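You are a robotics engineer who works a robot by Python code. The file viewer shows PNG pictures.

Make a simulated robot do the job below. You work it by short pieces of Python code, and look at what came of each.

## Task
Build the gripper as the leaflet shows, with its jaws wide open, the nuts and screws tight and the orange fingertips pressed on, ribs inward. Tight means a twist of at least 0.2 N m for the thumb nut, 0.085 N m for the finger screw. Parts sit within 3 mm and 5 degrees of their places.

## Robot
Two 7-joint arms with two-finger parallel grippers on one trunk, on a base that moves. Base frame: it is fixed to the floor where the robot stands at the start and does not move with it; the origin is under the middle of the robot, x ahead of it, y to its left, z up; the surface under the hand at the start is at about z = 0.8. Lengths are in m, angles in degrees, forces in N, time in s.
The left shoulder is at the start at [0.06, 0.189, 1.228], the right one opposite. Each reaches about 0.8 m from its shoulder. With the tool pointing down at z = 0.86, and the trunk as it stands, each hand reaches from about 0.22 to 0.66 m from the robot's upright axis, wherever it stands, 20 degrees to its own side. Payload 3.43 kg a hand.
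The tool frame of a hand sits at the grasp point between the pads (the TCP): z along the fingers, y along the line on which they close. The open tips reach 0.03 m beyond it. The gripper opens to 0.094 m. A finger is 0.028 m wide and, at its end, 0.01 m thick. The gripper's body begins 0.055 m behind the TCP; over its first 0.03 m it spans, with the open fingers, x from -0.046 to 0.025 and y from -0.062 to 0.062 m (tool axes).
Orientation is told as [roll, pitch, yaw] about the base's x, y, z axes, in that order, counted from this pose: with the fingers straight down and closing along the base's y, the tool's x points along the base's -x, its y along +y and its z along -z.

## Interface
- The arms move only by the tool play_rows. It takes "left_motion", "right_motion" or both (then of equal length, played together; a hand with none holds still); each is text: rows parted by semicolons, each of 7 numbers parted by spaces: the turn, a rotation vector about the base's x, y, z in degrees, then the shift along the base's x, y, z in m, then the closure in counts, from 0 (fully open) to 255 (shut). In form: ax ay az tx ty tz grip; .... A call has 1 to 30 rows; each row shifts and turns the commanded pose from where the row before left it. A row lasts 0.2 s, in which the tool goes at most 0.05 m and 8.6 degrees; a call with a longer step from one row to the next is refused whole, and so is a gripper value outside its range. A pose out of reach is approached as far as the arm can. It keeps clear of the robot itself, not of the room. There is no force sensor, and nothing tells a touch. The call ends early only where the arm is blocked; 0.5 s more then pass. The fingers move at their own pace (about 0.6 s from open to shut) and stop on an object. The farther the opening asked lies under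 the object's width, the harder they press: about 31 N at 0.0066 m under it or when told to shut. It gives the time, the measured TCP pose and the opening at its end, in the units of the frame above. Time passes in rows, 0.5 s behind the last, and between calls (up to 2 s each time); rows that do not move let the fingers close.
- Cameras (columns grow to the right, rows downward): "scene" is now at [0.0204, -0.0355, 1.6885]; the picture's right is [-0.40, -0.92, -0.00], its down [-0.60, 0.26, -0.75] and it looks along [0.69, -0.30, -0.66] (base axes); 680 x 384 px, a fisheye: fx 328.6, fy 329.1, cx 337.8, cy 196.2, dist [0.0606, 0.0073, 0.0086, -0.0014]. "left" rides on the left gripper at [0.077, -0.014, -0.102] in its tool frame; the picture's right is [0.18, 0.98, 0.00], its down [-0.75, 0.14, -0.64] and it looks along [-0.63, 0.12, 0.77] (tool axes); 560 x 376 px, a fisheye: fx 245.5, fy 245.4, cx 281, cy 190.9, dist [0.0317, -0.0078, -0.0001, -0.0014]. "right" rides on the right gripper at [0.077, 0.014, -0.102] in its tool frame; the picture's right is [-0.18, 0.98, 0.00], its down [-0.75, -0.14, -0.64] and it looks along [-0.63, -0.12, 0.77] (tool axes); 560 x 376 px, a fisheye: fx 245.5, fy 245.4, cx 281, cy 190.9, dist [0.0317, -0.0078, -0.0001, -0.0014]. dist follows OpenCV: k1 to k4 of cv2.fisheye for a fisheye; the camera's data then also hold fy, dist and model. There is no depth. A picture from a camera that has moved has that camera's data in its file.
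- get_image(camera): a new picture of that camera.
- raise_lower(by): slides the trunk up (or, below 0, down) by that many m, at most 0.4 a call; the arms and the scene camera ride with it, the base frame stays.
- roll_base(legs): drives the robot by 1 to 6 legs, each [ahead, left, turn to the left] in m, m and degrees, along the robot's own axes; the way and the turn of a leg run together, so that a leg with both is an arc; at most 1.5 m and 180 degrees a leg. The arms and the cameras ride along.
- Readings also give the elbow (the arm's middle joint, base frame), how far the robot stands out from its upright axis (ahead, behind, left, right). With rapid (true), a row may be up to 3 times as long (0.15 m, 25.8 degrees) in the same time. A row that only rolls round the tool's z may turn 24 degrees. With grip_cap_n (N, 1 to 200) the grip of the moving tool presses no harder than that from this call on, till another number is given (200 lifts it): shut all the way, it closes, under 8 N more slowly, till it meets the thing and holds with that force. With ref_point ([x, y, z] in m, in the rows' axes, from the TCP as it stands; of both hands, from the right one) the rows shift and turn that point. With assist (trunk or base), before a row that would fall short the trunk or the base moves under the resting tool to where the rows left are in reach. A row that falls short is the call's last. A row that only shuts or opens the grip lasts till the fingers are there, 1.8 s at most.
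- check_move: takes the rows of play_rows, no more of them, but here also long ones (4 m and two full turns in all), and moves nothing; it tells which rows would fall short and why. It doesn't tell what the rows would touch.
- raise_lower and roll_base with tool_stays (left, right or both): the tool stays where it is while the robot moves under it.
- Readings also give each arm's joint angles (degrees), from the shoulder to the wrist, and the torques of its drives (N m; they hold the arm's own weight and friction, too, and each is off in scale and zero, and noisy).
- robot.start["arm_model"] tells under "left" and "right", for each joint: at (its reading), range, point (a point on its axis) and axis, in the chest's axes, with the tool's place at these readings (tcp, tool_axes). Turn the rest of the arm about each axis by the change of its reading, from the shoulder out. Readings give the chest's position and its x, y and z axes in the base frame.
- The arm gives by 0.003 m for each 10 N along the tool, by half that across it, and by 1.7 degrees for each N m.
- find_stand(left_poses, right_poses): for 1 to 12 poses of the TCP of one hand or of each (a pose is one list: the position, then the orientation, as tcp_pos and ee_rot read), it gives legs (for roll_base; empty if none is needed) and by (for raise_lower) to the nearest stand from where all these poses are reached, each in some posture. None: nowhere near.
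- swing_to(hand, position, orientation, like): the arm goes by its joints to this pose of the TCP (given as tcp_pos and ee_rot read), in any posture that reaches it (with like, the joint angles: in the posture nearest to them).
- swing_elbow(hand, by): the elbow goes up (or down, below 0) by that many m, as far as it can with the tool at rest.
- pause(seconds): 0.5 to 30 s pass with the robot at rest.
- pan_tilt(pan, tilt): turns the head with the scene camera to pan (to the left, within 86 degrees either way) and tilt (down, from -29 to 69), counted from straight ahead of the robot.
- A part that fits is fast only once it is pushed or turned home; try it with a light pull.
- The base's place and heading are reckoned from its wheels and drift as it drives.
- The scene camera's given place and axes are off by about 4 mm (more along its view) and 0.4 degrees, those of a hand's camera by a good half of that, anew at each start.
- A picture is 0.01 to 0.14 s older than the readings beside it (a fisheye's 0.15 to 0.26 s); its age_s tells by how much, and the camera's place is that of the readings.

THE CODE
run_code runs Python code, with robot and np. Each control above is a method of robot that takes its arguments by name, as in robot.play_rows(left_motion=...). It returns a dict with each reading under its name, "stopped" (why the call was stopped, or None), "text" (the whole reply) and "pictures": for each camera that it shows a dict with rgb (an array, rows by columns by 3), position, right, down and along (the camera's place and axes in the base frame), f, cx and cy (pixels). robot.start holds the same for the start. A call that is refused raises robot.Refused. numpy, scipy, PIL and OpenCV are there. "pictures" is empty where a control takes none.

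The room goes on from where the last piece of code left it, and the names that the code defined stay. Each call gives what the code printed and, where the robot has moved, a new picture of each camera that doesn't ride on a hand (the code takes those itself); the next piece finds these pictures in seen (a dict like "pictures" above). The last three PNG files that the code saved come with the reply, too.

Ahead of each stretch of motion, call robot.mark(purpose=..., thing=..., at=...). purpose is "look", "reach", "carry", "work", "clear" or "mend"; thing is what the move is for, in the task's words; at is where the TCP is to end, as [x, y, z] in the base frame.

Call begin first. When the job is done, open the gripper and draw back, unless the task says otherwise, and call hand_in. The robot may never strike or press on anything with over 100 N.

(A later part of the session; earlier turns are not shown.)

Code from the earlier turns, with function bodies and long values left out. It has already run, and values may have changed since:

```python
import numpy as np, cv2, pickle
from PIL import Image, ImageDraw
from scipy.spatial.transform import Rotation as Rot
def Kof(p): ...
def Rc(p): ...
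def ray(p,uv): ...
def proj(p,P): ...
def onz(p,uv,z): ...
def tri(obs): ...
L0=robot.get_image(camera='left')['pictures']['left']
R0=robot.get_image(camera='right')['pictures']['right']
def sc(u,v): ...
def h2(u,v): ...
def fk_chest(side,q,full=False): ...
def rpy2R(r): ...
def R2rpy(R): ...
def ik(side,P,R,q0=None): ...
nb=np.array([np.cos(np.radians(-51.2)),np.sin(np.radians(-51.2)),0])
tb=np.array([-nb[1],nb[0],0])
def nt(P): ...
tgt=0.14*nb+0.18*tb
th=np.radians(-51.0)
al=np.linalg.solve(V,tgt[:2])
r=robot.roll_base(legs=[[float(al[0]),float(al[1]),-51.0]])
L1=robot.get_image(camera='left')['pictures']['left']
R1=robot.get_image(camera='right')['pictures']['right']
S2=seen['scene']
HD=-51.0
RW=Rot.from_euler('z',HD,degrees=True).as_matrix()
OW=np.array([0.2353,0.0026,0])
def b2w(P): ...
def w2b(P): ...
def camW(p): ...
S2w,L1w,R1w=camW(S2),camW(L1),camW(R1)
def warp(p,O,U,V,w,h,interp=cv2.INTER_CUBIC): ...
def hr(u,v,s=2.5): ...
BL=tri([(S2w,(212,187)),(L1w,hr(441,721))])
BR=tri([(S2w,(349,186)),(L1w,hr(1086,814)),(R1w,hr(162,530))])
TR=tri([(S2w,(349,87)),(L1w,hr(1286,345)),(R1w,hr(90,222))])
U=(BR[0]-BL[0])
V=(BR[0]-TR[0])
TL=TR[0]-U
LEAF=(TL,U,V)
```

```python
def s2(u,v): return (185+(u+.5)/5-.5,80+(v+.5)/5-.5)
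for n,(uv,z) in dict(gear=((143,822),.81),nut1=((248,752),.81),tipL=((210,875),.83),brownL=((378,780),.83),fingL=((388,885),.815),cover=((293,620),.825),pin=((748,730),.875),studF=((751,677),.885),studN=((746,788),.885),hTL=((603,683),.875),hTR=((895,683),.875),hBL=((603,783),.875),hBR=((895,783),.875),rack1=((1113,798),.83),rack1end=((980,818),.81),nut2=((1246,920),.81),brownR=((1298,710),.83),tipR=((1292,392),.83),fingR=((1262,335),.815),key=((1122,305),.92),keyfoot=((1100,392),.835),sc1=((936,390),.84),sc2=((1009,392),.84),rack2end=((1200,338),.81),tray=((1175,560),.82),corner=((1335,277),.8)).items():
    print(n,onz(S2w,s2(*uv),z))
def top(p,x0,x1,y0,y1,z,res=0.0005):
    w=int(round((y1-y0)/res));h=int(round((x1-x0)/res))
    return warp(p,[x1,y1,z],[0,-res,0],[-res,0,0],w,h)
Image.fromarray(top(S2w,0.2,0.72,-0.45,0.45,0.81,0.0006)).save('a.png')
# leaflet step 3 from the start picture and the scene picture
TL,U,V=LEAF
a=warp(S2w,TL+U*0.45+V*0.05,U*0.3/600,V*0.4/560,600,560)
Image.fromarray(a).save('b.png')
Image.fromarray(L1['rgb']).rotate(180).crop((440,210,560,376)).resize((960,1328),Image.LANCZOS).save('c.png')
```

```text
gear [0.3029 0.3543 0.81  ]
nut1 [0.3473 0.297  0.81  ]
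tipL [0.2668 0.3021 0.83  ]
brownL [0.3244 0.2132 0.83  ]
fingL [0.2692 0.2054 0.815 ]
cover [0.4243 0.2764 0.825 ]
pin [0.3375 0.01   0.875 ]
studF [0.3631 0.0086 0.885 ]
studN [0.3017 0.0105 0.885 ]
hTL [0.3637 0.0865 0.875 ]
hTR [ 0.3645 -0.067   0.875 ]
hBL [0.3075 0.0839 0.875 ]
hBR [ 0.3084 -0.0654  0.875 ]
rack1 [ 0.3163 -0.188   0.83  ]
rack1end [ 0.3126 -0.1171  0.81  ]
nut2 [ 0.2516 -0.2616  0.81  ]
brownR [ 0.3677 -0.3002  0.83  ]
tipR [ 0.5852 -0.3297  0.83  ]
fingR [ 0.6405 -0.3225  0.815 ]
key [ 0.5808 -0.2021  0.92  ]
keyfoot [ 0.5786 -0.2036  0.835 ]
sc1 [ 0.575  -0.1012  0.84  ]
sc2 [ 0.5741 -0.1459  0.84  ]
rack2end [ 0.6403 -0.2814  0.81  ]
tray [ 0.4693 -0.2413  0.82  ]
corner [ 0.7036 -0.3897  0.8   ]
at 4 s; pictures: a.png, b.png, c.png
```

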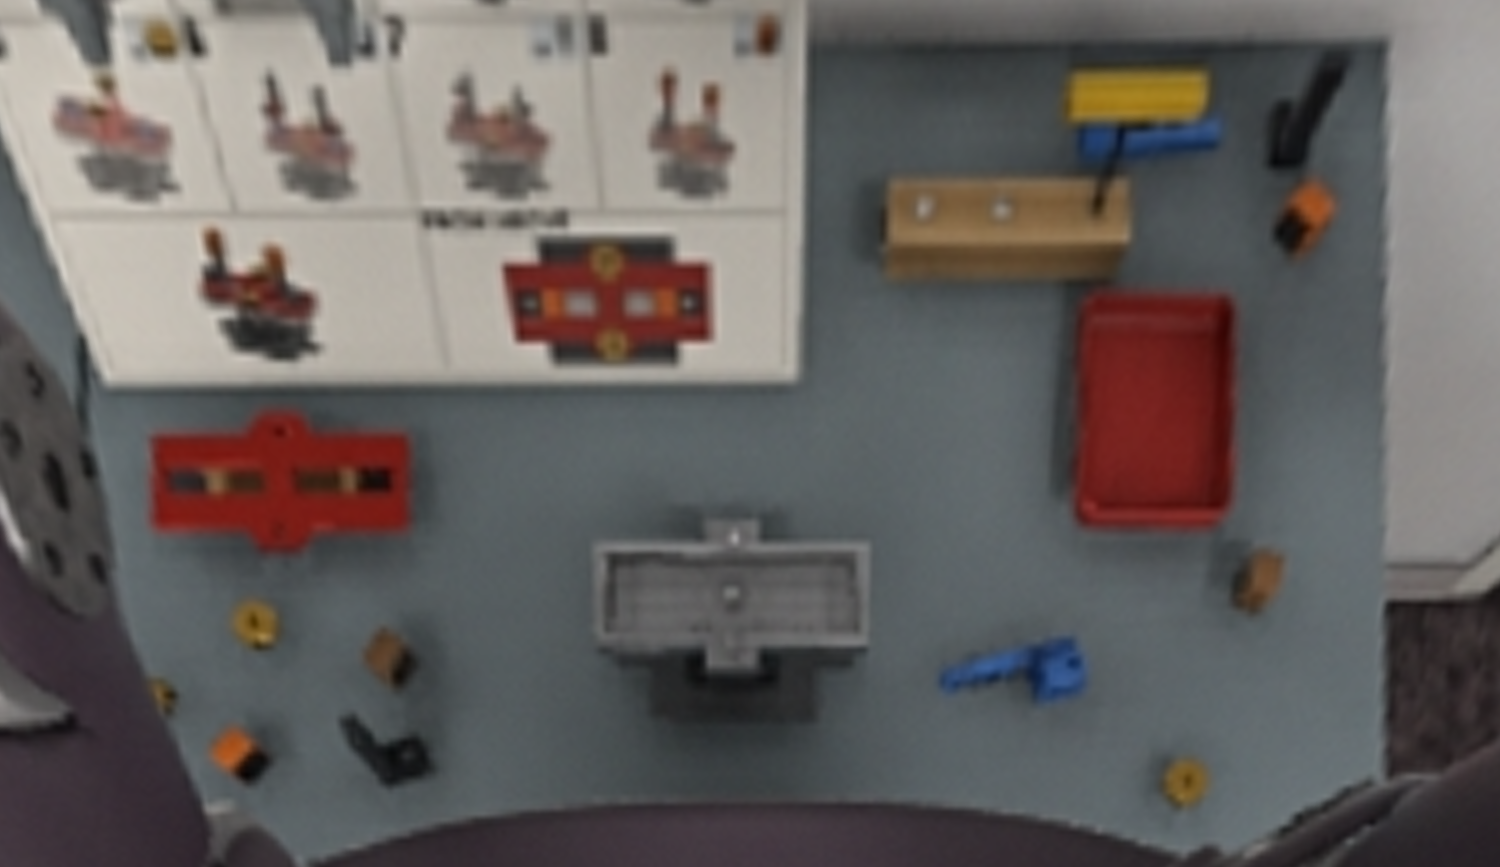

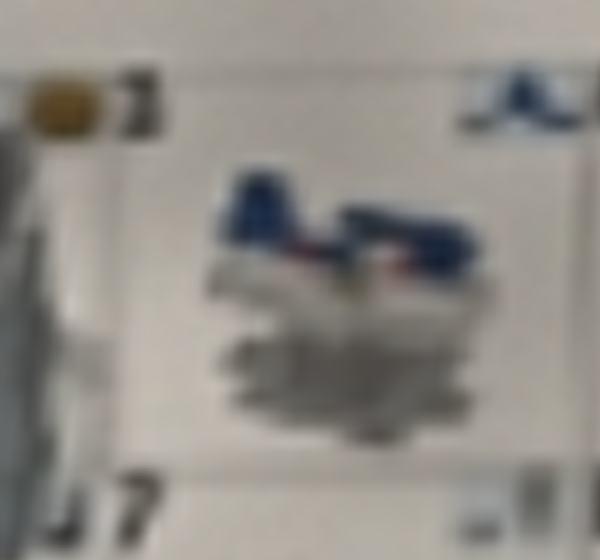

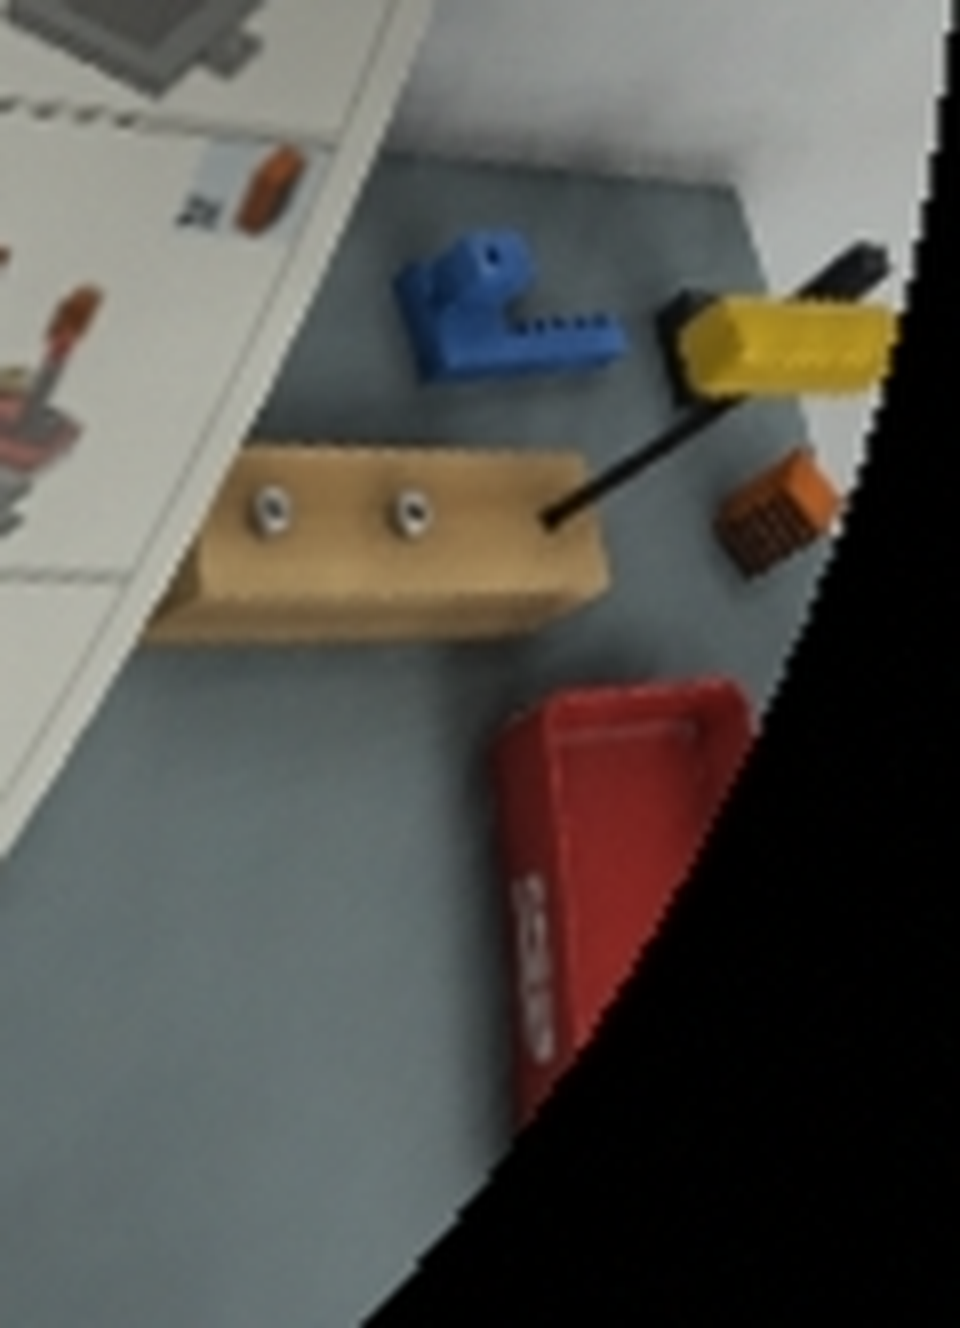

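```python
import time
from scipy.spatial.transform import Slerp
from scipy.interpolate import PchipInterpolator
ST={}; CMD={}; LOG=[]; PICS=[]
def upd(r):
    for s in('left','right'):
        if s+'_tcp_pos' in r:
            ST[s]=dict(p=b2w(r[s+'_tcp_pos']),R=RW.T@rpy2R(r[s+'_ee_rot']),o=r[s+'_opening'],q=np.array(r[s+'_joint angles']),tau=np.array(r[s+'_joint torques']),elbow=b2w(r[s+'_elbow']))
    if 'chest position' in r:
        ST['chest']=(b2w(r['chest position']),RW.T@np.array(r['chest axes']).T); ST['t']=r['time']; ST['odo']=r['robot x, y, heading']
    LOG.append({k:v for k,v in r.items() if k not in('pictures','text')})
upd(r)
for s in('left','right'): CMD[s]=dict(p=ST[s]['p'].copy(),R=ST[s]['R'].copy(),g=0.)
def g_of(w): return float(np.clip(255*(1-w/0.094),0,255))
def show(s):
    S=ST[s];C=CMD[s]
    print(f"{s}: p={S['p']} rpy={np.round(R2rpy(S['R']),2)} open={S['o']:.4f} | meas-cmd mm={np.round((S['p']-C['p'])*1000,2)} deg={np.round(Rot.from_matrix(S['R']@C['R'].T).as_rotvec(degrees=True),2)}\n   q={S['q']} tau={S['tau']} chest={ST['chest'][0]} t={ST['t']}")
def plan(s,wps):
    """wps: list of dict(p, rpy|R, g, v (m/row), w (deg/row), n). returns list of (p,R,g)"""
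    p,R,g=CMD[s]['p'].copy(),CMD[s]['R'].copy(),CMD[s]['g']
    ts=[0];Ps=[p];Rs=[R];Gs=[g]
    for w in wps:
        p1=np.array(w.get('p',p),float)+np.array(w.get('d',[0,0,0]),float); R1=w['R'] if 'R' in w else (rpy2R(w['rpy']) if 'rpy' in w else R); g1=w.get('g',g)
        ang=np.degrees(Rot.from_matrix(R1@R.T).magnitude())
        n=w.get('n') or max(1,int(np.ceil(np.linalg.norm(p1-p)/w.get('v',0.03)-1e-6)),int(np.ceil(ang/w.get('w',7.5)-1e-6)))
        ts.append(ts[-1]+n);Ps.append(p1);Rs.append(R1);Gs.append(g1);p,R,g=p1,R1,g1
    tt=np.arange(1,ts[-1]+1)
    if len(ts)>2:
        from scipy.interpolate import CubicHermiteSpline
        d=PchipInterpolator(ts,np.array(Ps)).derivative()(ts)
        d[0]=(Ps[1]-Ps[0])/(ts[1]-ts[0])*0.6; d[-1]=(Ps[-1]-Ps[-2])/(ts[-1]-ts[-2])*0.5
        P=CubicHermiteSpline(ts,np.array(Ps),d)(tt)
    else: P=Ps[0]+(Ps[1]-Ps[0])*(tt/ts[-1])[:,None]
    RR=Slerp(ts,Rot.from_matrix(Rs))(tt).as_matrix(); G=np.interp(tt,ts,Gs)
    return [(P[i],RR[i],G[i]) for i in range(len(tt))]
def rows_of(s,seq):
    p,R=CMD[s]['p'].copy(),CMD[s]['R'].copy(); out=[]
    for p1,R1,g in seq:
        rv=np.round(RW@Rot.from_matrix(R1@R.T).as_rotvec(degrees=True),4); d=np.round(RW@(p1-p),6)
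        out.append(' '.join(f'{x:.4f}' for x in rv)+' '+' '.join(f'{x:.6f}' for x in d)+f' {g:.1f}')
        p=p+RW.T@d; R=Rot.from_rotvec(RW.T@rv,degrees=True).as_matrix()@R
    return out
def play(seqs,check=False,quiet=False,**kw):
    n=max(len(v) for v in seqs.values())
    seqs={s:v+[v[-1]]*(n-len(v)) for s,v in seqs.items()}
    if check:
        a={s+'_motion':'; '.join(rows_of(s,v[:30])) for s,v in seqs.items()}
        r=robot.check_move(**a); print(r['text']); return r
    for i in range(0,n,30):
        a={s+'_motion':'; '.join(rows_of(s,v[i:i+30])) for s,v in seqs.items()}
        r=robot.play_rows(**a,**kw); upd(r)
        for s,v in seqs.items():
            e=v[i:i+30][-1]; CMD[s]=dict(p=e[0].copy(),R=e[1].copy(),g=e[2])
        if r['stopped']: print('STOPPED:',r['stopped']); print(r['text']); break
    if not quiet:
        for s in seqs: show(s)
    return r
def go(left=None,right=None,**kw):
    seqs={}
    if left: seqs['left']=plan('left',left)
    if right: seqs['right']=plan('right',right)
    return play(seqs,**kw)
def mark(purpose,thing,p): robot.mark(purpose=purpose,thing=thing,at=[float(x) for x in np.round(w2b(p),4)])
def snap(s,name=None):
    p=camW(robot.get_image(camera=s)['pictures'][s]); p['cam']=s; p['name']=name or f'{s}{len(PICS)}'
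    p['st']={k:dict(ST[k]) for k in('left','right')}; p['t']=ST['t']; p['id']=len(PICS); PICS.append(p); return p
def view(p,fn,s=2.5,box=None):
    im=Image.fromarray(p['rgb'])
    if p.get('cam')!='scene': im=im.rotate(180)
    if box: im=im.crop(box)
    im.resize((int(im.width*s),int(im.height*s)),Image.LANCZOS).save(fn)
PL1=snap('left'); PR1=snap('right'); PS=snap('scene')
show('left');show('right')
Lw=[dict(p=[0.455,0.255,1.055],rpy=[0,-14,0],g=g_of(0.046),n=4)]
Rw=[dict(p=[0.27,-0.40,1.06],rpy=[0,0,3],n=4)]
go(Lw,Rw,check=True)
mark('reach','gear (reading the leaflet on the way)',[0.455,0.255,1.055])
r=go(Lw,Rw); print(r['text'])
PL2=snap('left');PR2=snap('right')
view(PL2,'b.png'); view(PR2,'c.png')
Image.fromarray(warp(PL2,TL,U/1600,V/1130,1600,1130)).save('a.png')
```

```text
left: p=[0.4989 0.2284 1.0795] rpy=[0.  0.1 0.3] open=0.0939 | meas-cmd mm=[0. 0. 0.] deg=[0. 0. 0.]
   q=[ 5.  33.3 10.8 90.5 -0.1 45.4 -5. ] tau=[ -0.27 -13.06 -10.31  -4.25   0.1    0.17  -0.06] chest=[ 0.0028 -0.0007  1.2277] t=4.0
right: p=[ 0.2419 -0.4998  1.0793] rpy=[0.1 0.1 0.3] open=0.0938 | meas-cmd mm=[0. 0. 0.] deg=[0. 0. 0.]
   q=[ 60.3  15.1  24.2 104.2   0.   36.5 -60.4] tau=[-0.51 -8.79 -7.87 -4.31 -0.06  0.19  0.14] chest=[ 0.0028 -0.0007  1.2277] t=4.0
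every row is in reach
left: p=[0.4543 0.2584 1.0572] rpy=[  0.1 -13.8  -0.2] open=0.0461 | meas-cmd mm=[-0.74  3.41  2.2 ] deg=[ 0.1   0.2  -0.18]
   q=[ 10.9  20.6  20.9 108.9   9.4  16.3 -20.2] tau=[ -0.31 -10.88  -8.69  -3.27   0.05  -0.19  -0.03] chest=[ 0.0026 -0.0004  1.2277] t=5.8
right: p=[ 0.2703 -0.3986  1.0627] rpy=[0.  0.1 3.1] open=0.0938 | meas-cmd mm=[0.27 1.38 2.7 ] deg=[-0.01  0.1   0.1 ]
   q=[ 45.7   6.7  29.5 116.6  -0.1  27.1 -48.3] tau=[ 0.   -7.26 -6.87 -3.38  0.02  0.17  0.09] chest=[ 0.0026 -0.0004  1.2277] t=5.8
time: 5.8
left_tcp_pos: [0.722, -0.1878, 1.0572]
left_ee_rot: [0.1, -13.8, -51.2]
left_opening: 0.0461
left_joint angles: [10.9, 20.6, 20.9, 108.9, 9.4, 16.3, -20.2]
left_joint torques: [-0.31, -10.88, -8.69, -3.27, 0.05, -0.19, -0.03]
left_elbow: [0.5655, -0.0425, 1.4737]
right_tcp_pos: [0.0956, -0.4583, 1.0627]
right_ee_rot: [0.0, 0.1, -47.9]
right_opening: 0.0938
right_joint angles: [45.7, 6.7, 29.5, 116.6, -0.1, 27.1, -48.3]
right_joint torques: [0.0, -7.26, -6.87, -3.38, 0.02, 0.17, 0.09]
right_elbow: [0.112, -0.3055, 1.4934]
left joints allow a turn about the tool's z of: [150.0, -190.0]
right joints allow a turn about the tool's z of: [220.0, -120.0]
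trunk travel left (down, up): [-0.8, 0.19]
robot x, y, heading: [0.2352, 0.0027, -50.5]
stands out: [0.485, 0.255, 0.303, 0.463]
chest position: [0.2366, 0.0003, 1.2277]
chest axes: [[0.6345, -0.7729, -0.0012], [0.7729, 0.6345, 0.0004], [0.0005, -0.0011, 1.0]]
head pan, tilt: [0.0, 62.0]
at 6 s; pictures: scene, b.png, c.png, a.png
```

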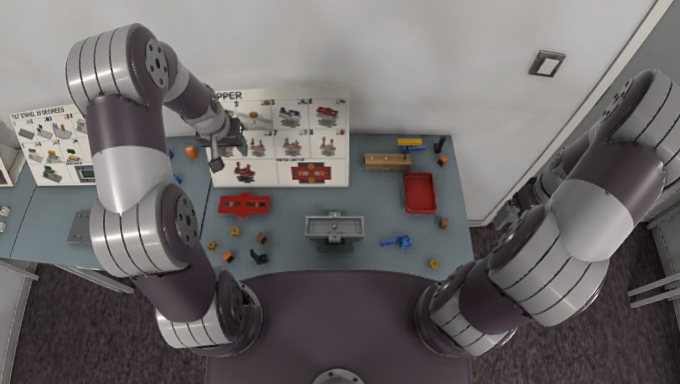

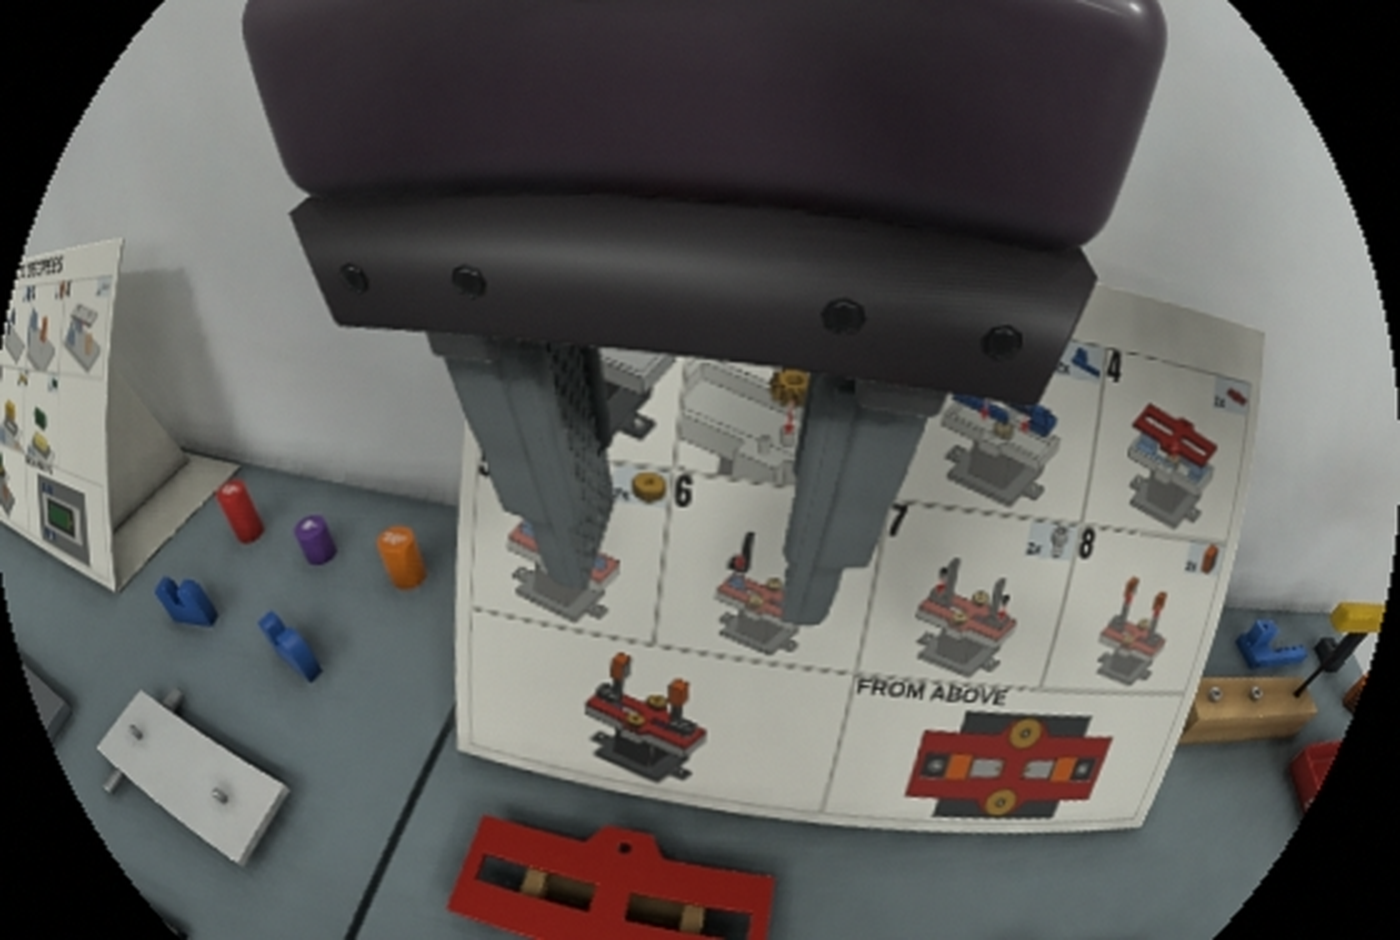

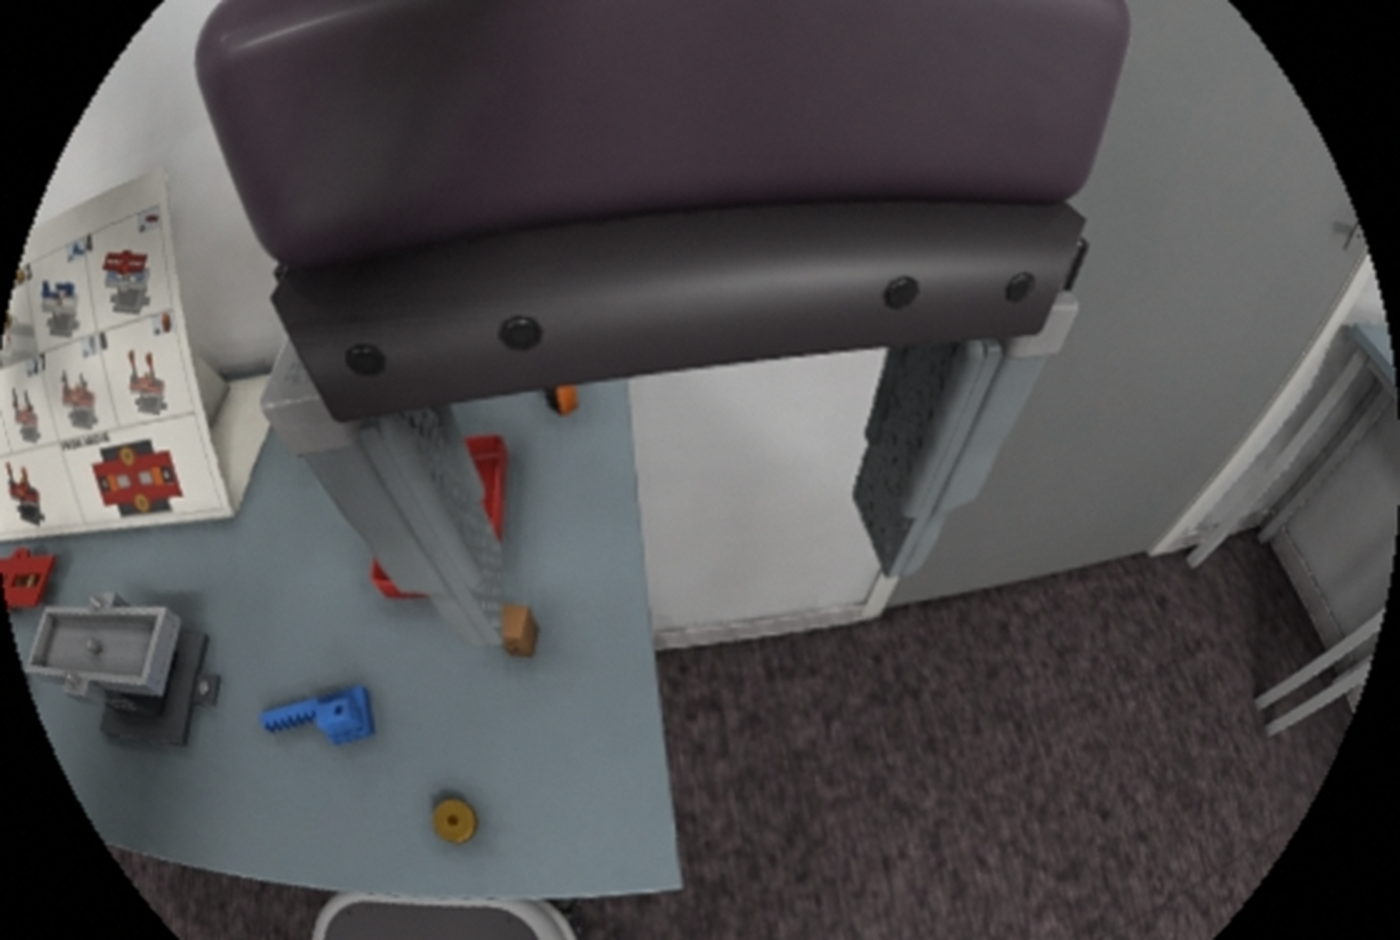

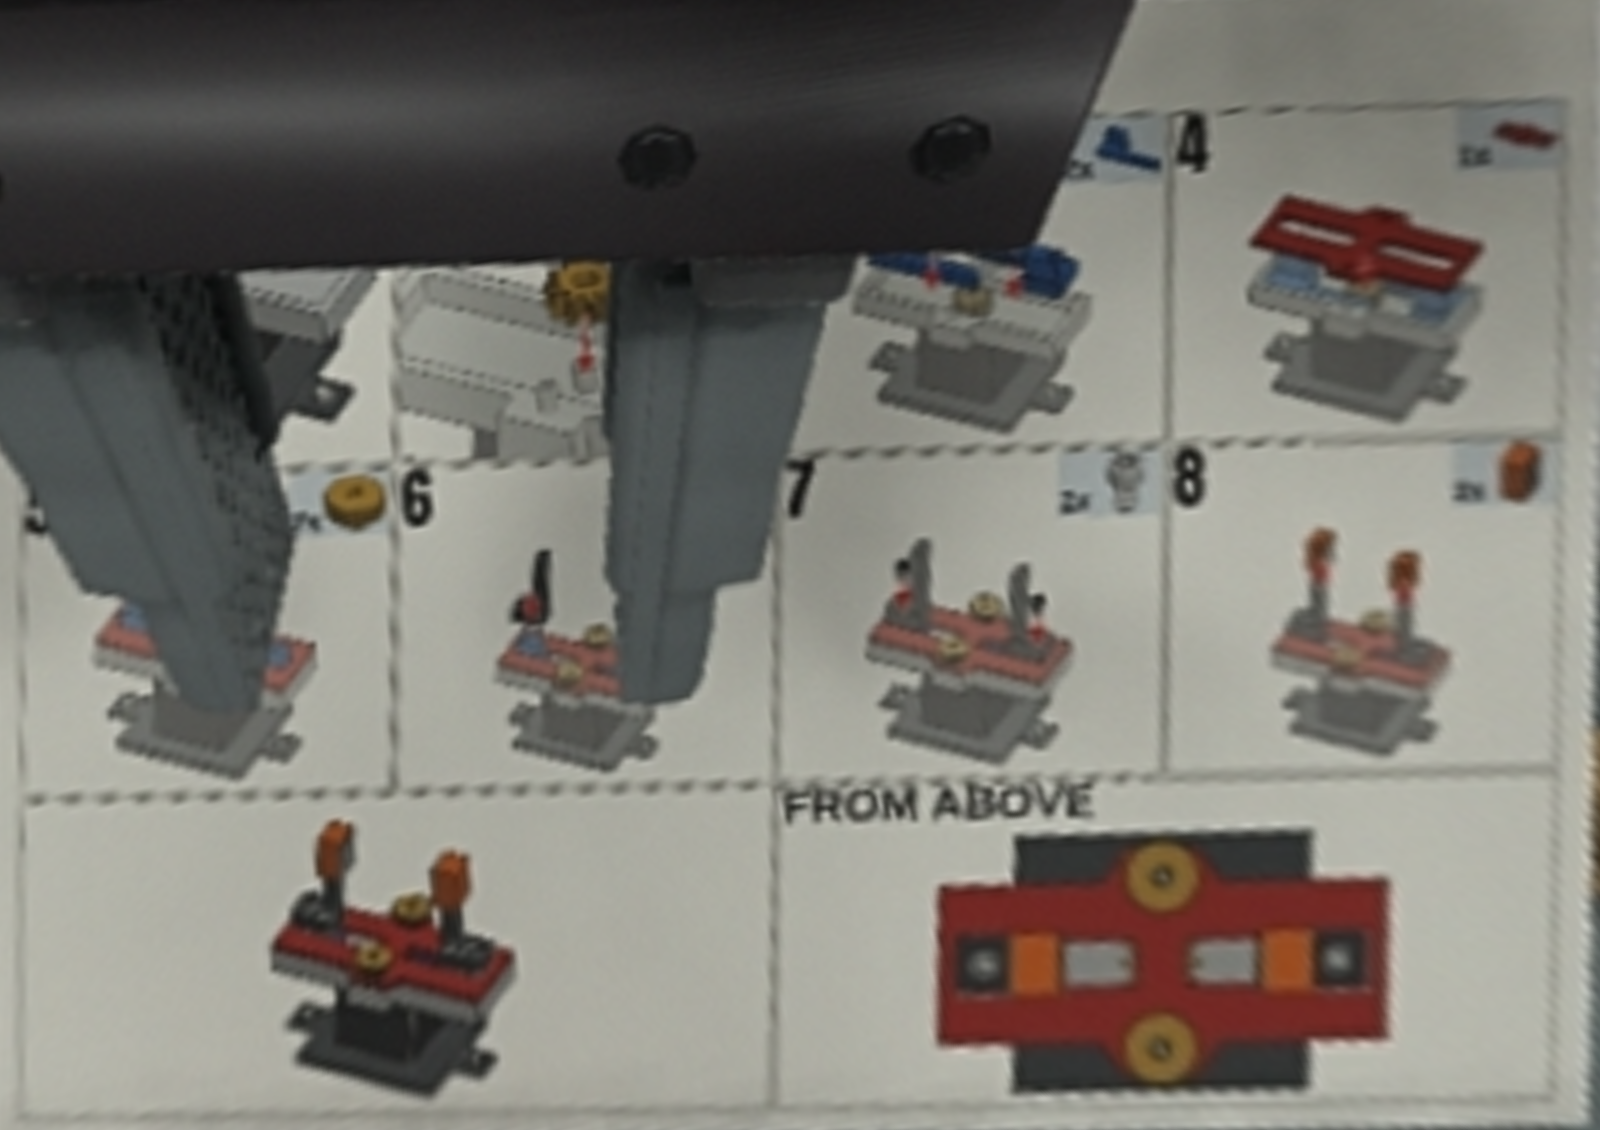

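```python
rr=robot.get_image(camera='left'); print(rr.keys(), rr['text'])
def ext(p,s): 
    S=p['st'][s]; return S['R'].T@(p['position']-S['p']), S['R'].T@Rc(p)
for p in (PL1,PL2): print(ext(p,'left'))
for p in (PR1,PR2): print(ext(p,'right'))
pl=snap('left');pr=snap('right'); print(ext(pl,'left'),ext(pr,'right'),pl['age_s'])
for p,s in((L0,'left'),(R0,'right')):
    R_=rpy2R(robot.start[s+'_ee_rot']); print(R_.T@(p['position']-robot.start[s+'_tcp_pos']),R_.T@Rc(p))
print(np.abs(pl['rgb'].astype(float)-PL2['rgb']).mean())
```

```text
dict_keys(['stopped', 'text', 'taken', 'pictures']) taken
(array([ 0.0769, -0.0114, -0.1031]), array([[ 0.1846, -0.7532, -0.6314],
       [ 0.9828,  0.1401,  0.1202],
       [-0.0021, -0.6427,  0.7661]]))
(array([ 0.0771, -0.0126, -0.1008]), array([[ 0.1855, -0.7537, -0.6305],
       [ 0.9827,  0.1426,  0.1186],
       [ 0.0005, -0.6416,  0.7671]]))
(array([ 0.0778,  0.015 , -0.1015]), array([[-0.1824, -0.7532, -0.632 ],
       [ 0.9832, -0.139 , -0.1181],
       [ 0.0011, -0.6429,  0.766 ]]))
(array([ 0.0772,  0.013 , -0.1008]), array([[-0.1852, -0.7539, -0.6304],
       [ 0.9827, -0.142 , -0.1189],
       [ 0.0001, -0.6415,  0.7672]]))
(array([ 0.0771, -0.0126, -0.1008]), array([[ 0.1855, -0.7537, -0.6305],
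       [ 0.9827,  0.1426,  0.1186],
       [ 0.0005, -0.6416,  0.7671]])) (array([ 0.0772,  0.013 , -0.1008]), array([[-0.1852, -0.7539, -0.6304],
       [ 0.9827, -0.142 , -0.1189],
       [ 0.0001, -0.6415,  0.7672]])) 0.19
[ 0.0746 -0.0141 -0.1037] [[ 0.1841 -0.7531 -0.6316]
 [ 0.9829  0.141   0.1184]
 [-0.0001 -0.6426  0.7662]]
[ 0.0786  0.0133 -0.1022] [[-0.1866 -0.7515 -0.6328]
 [ 0.9824 -0.1423 -0.1206]
 [ 0.0006 -0.6442  0.7649]]
3.3975493920972646
at 6 s; pictures: none, as the robot has not moved
```

```python
def snap(s,name=None,n=6):
    ps=[robot.get_image(camera=s)['pictures'][s] for i in range(n)]
    p=camW(ps[-1]); st=np.array([q['rgb'] for q in ps],np.float32)
    if n>2 and np.abs(cv2.GaussianBlur(st[0]-st[-1],(0,0),2)).max()>25: st=st[2:]; print('first frames differ')
    p['f32']=st.mean(0); p['rgb']=np.clip(p['f32']+.5,0,255).astype(np.uint8)
    p['cam']=s; p['name']=name or f'{s}{len(PICS)}'
    p['st']={k:dict(ST[k]) for k in('left','right')}; p['cmd']={k:dict(CMD[k]) for k in CMD}; p['chest']=ST['chest']; p['t']=ST['t']; p['id']=len(PICS); PICS.append(p); return p
PL2=snap('left');PR2=snap('right')
Lw=[dict(p=[0.36,0.325,1.0],rpy=[0,-5,0],n=4),dict(p=[0.305,0.354,0.92],rpy=[0,0,0],g=g_of(0.046),n=4)]
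Rw=[dict(p=[0.29,-0.27,1.02],rpy=[0,0,8],g=g_of(0.07),n=4),dict(p=[0.31,-0.19,0.95],rpy=[0,0,12],g=g_of(0.05),n=4)]
go(Lw,Rw,check=True)
mark('reach','gear',[0.305,0.354,0.92])
r=go(Lw,Rw)
t0=time.time();PL3=snap('left');PR3=snap('right');print(time.time()-t0)
view(PL3,'b.png'); view(PR3,'c.png')
```

```text
every row is in reach
left: p=[0.3042 0.3551 0.9202] rpy=[-0.1 -0.3 -0.1] open=0.0461 | meas-cmd mm=[-0.75  1.06  0.2 ] deg=[-0.1 -0.3 -0.1]
   q=[ 34.2  31.7  33.3 111.2   3.2   3.6 -37.8] tau=[ -0.06 -11.32  -7.15  -0.71   0.12   0.04  -0.08] chest=[ 0.0028 -0.0013  1.2229] t=8.8
right: p=[ 0.3103 -0.1899  0.9505] rpy=[-0.2 -0.2 11.9] open=0.0500 | meas-cmd mm=[0.26 0.14 0.5 ] deg=[-0.15 -0.24 -0.1 ]
   q=[  0.4  14.6  45.9 116.2  -3.2   3.   -8.7] tau=[-0.03 -7.88 -5.6  -1.34 -0.08  0.01  0.17] chest=[ 0.0028 -0.0013  1.2229] t=8.8
4.184149742126465
at 9 s; pictures: scene, b.png, c.png
```

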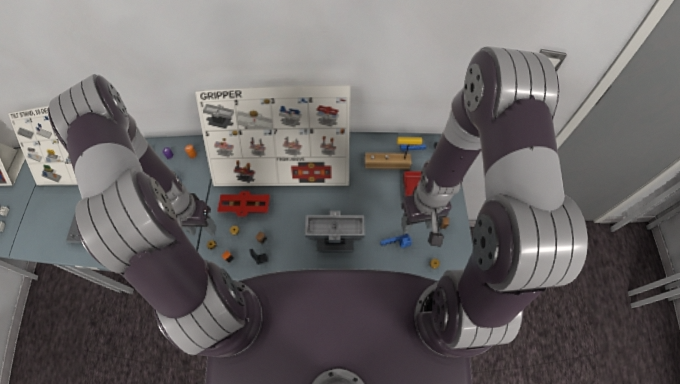

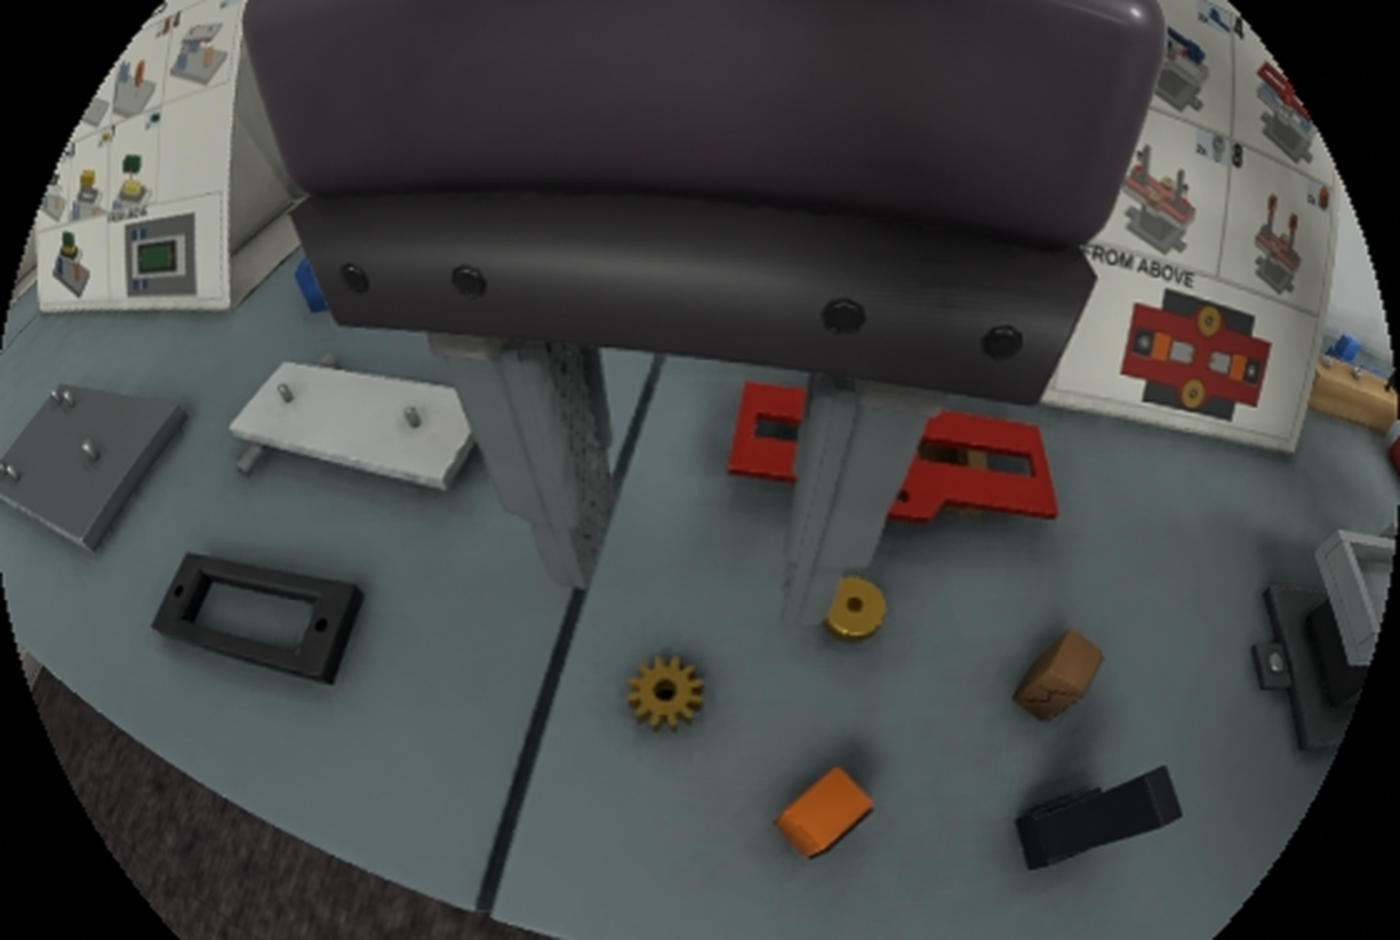

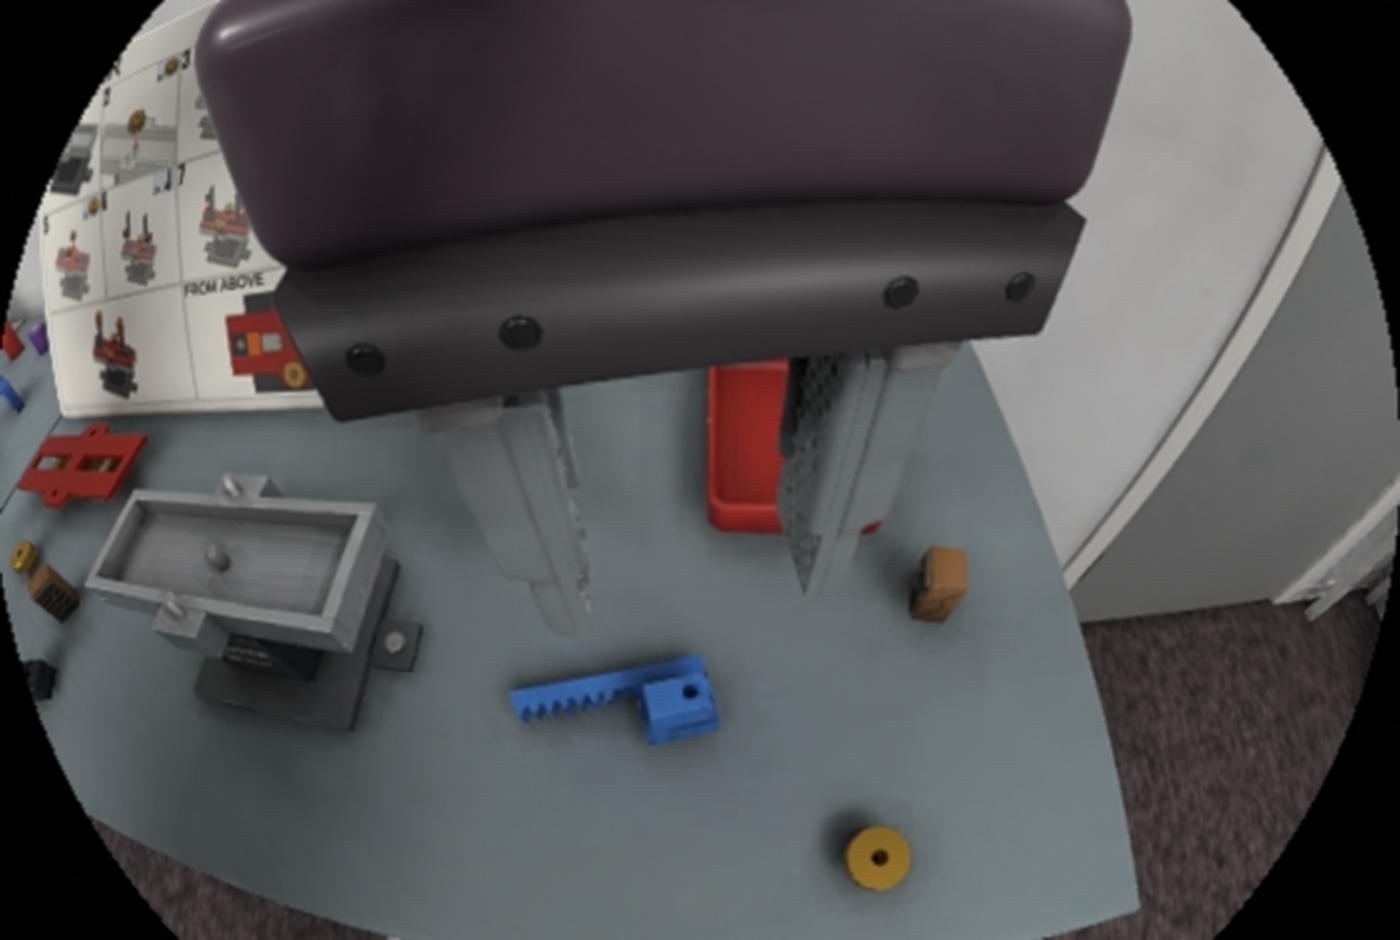

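```python
def vcam(p,P,half=0.03,N=600,up=None):
    """virtual pinhole looking at P, covering +-half metres at P"""
    P=np.array(P,float); a=P-p['position']; D=np.linalg.norm(a); a/=D
    if up is None: up=np.array(p['down']) if p.get('cam')!='scene' else -np.array(p['down'])
    rt=np.cross(a,up); rt/=np.linalg.norm(rt); dn=np.cross(a,rt)
    return dict(p=p,c=p['position'],a=a,rt=rt,dn=dn,f=N/2/half*D,N=N)
def vimg(v,gain=1.,gamma=1.):
    N=v['N'];p=v['p']; u=(np.arange(N)-(N-1)/2)/v['f']; uu,vv=np.meshgrid(u,u)
    m=proj(p,v['c']+v['a']+uu[...,None]*v['rt']+vv[...,None]*v['dn']).astype(np.float32)
    src=p.get('f32',p['rgb'].astype(np.float32))
    im=cv2.remap(src,m[...,0],m[...,1],cv2.INTER_LANCZOS4)
    return np.clip(255*(np.clip(im*gain,0,255)/255)**gamma,0,255).astype(np.uint8)
def vproj(v,P):
    d=np.array(P,float)-v['c']; z=d@v['a']
    return np.stack([d@v['rt']/z,d@v['dn']/z],-1)*v['f']+(v['N']-1)/2
def vpix(v,uv):
    uv=(np.array(uv,float)-(v['N']-1)/2)/v['f']
    return proj(v['p'],v['c']+v['a']+uv[...,0:1]*v['rt']+uv[...,1:2]*v['dn'])
def drawl(im,v,lines,col=(255,0,0),th=1):
    for L in lines:
        L=np.array(L,float)
        if L.ndim==1:
            c=vproj(v,L); cv2.drawMarker(im,tuple(int(round(x)) for x in c),col,cv2.MARKER_CROSS,10,1); continue
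        q=np.round(vproj(v,L)*16).astype(np.int32)
        cv2.polylines(im,[q.reshape(-1,1,2)],False,col,th,cv2.LINE_AA,4)
    return im
def save(fn,ims,cols=None):
    cols=cols or len(ims); rows=[]
    ims=list(ims)
    while len(ims)%cols: ims.append(np.zeros_like(ims[0]))
    for i in range(0,len(ims),cols): rows.append(np.hstack(ims[i:i+cols]))
    Image.fromarray(np.vstack(rows)).save(fn)
def circ(c,r,n=48,a0=0,a1=360):
    t=np.radians(np.linspace(a0,a1,n+1)); return np.array(c)+np.stack([r*np.cos(t),r*np.sin(t),0*t],1)
print('gear',tri([(PL3,hr(666,690)),(camW(seen['scene']),(212,244))]))
print('nut1',tri([(PL3,hr(855,604)),(PR3,hr(22,552))]))
print('nut2',tri([(PR3,hr(880,858)),(PR2,hr(453,820)),(R1w,hr(322,794))]))
print('rack hole',tri([(PR3,hr(691,691)),(PR2,hr(339,710)),(R1w,hr(233,698))]))
print('pin',tri([(PR3,hr(212,549)),(PR2,hr(90,643)),(S2w,s2(748,730))]))
vH=vcam(PR3,[0.335,0.01,0.87],0.095,1200); save('a.png',[vimg(vH,1.2)])
v1=vcam(PR3,[0.315,-0.16,0.815],0.055,700); v2=vcam(PL3,[0.303,0.354,0.808],0.022,700)
save('b.png',[vimg(v1,1.3),vimg(v2,1.5)])
v3=vcam(PL3,[0.268,0.30,0.82],0.03,500);v4=vcam(PL3,[0.268,0.215,0.83],0.045,500);v5=vcam(PL3,[0.347,0.297,0.81],0.02,500)
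save('c.png',[vimg(v3,1.3),vimg(v4,2.5,.8),vimg(v5,1.3)])
```

```text
gear (array([0.3097, 0.3704, 0.7778]), [array([-0.5,  2. ]), array([-0.1,  0.7])])
nut1 (array([0.3406, 0.3011, 0.8073]), [array([ 0.4, -4. ]), array([-0.1,  2.1])])
nut2 (array([ 0.2412, -0.2594,  0.8121]), [array([ 0.2, -1.2]), array([-0.1, -0.1]), array([-0. ,  0.8])])
rack hole (array([ 0.3039, -0.1884,  0.8289]), [array([ 0.1, -1.6]), array([ 0. , -0.1]), array([-0.,  1.])])
pin (array([0.3299, 0.0102, 0.8747]), [array([0.2, 2.9]), array([-0.4,  2.4]), array([-0.1,  2.8])])
at 9 s; pictures: a.png, b.png, c.png
```

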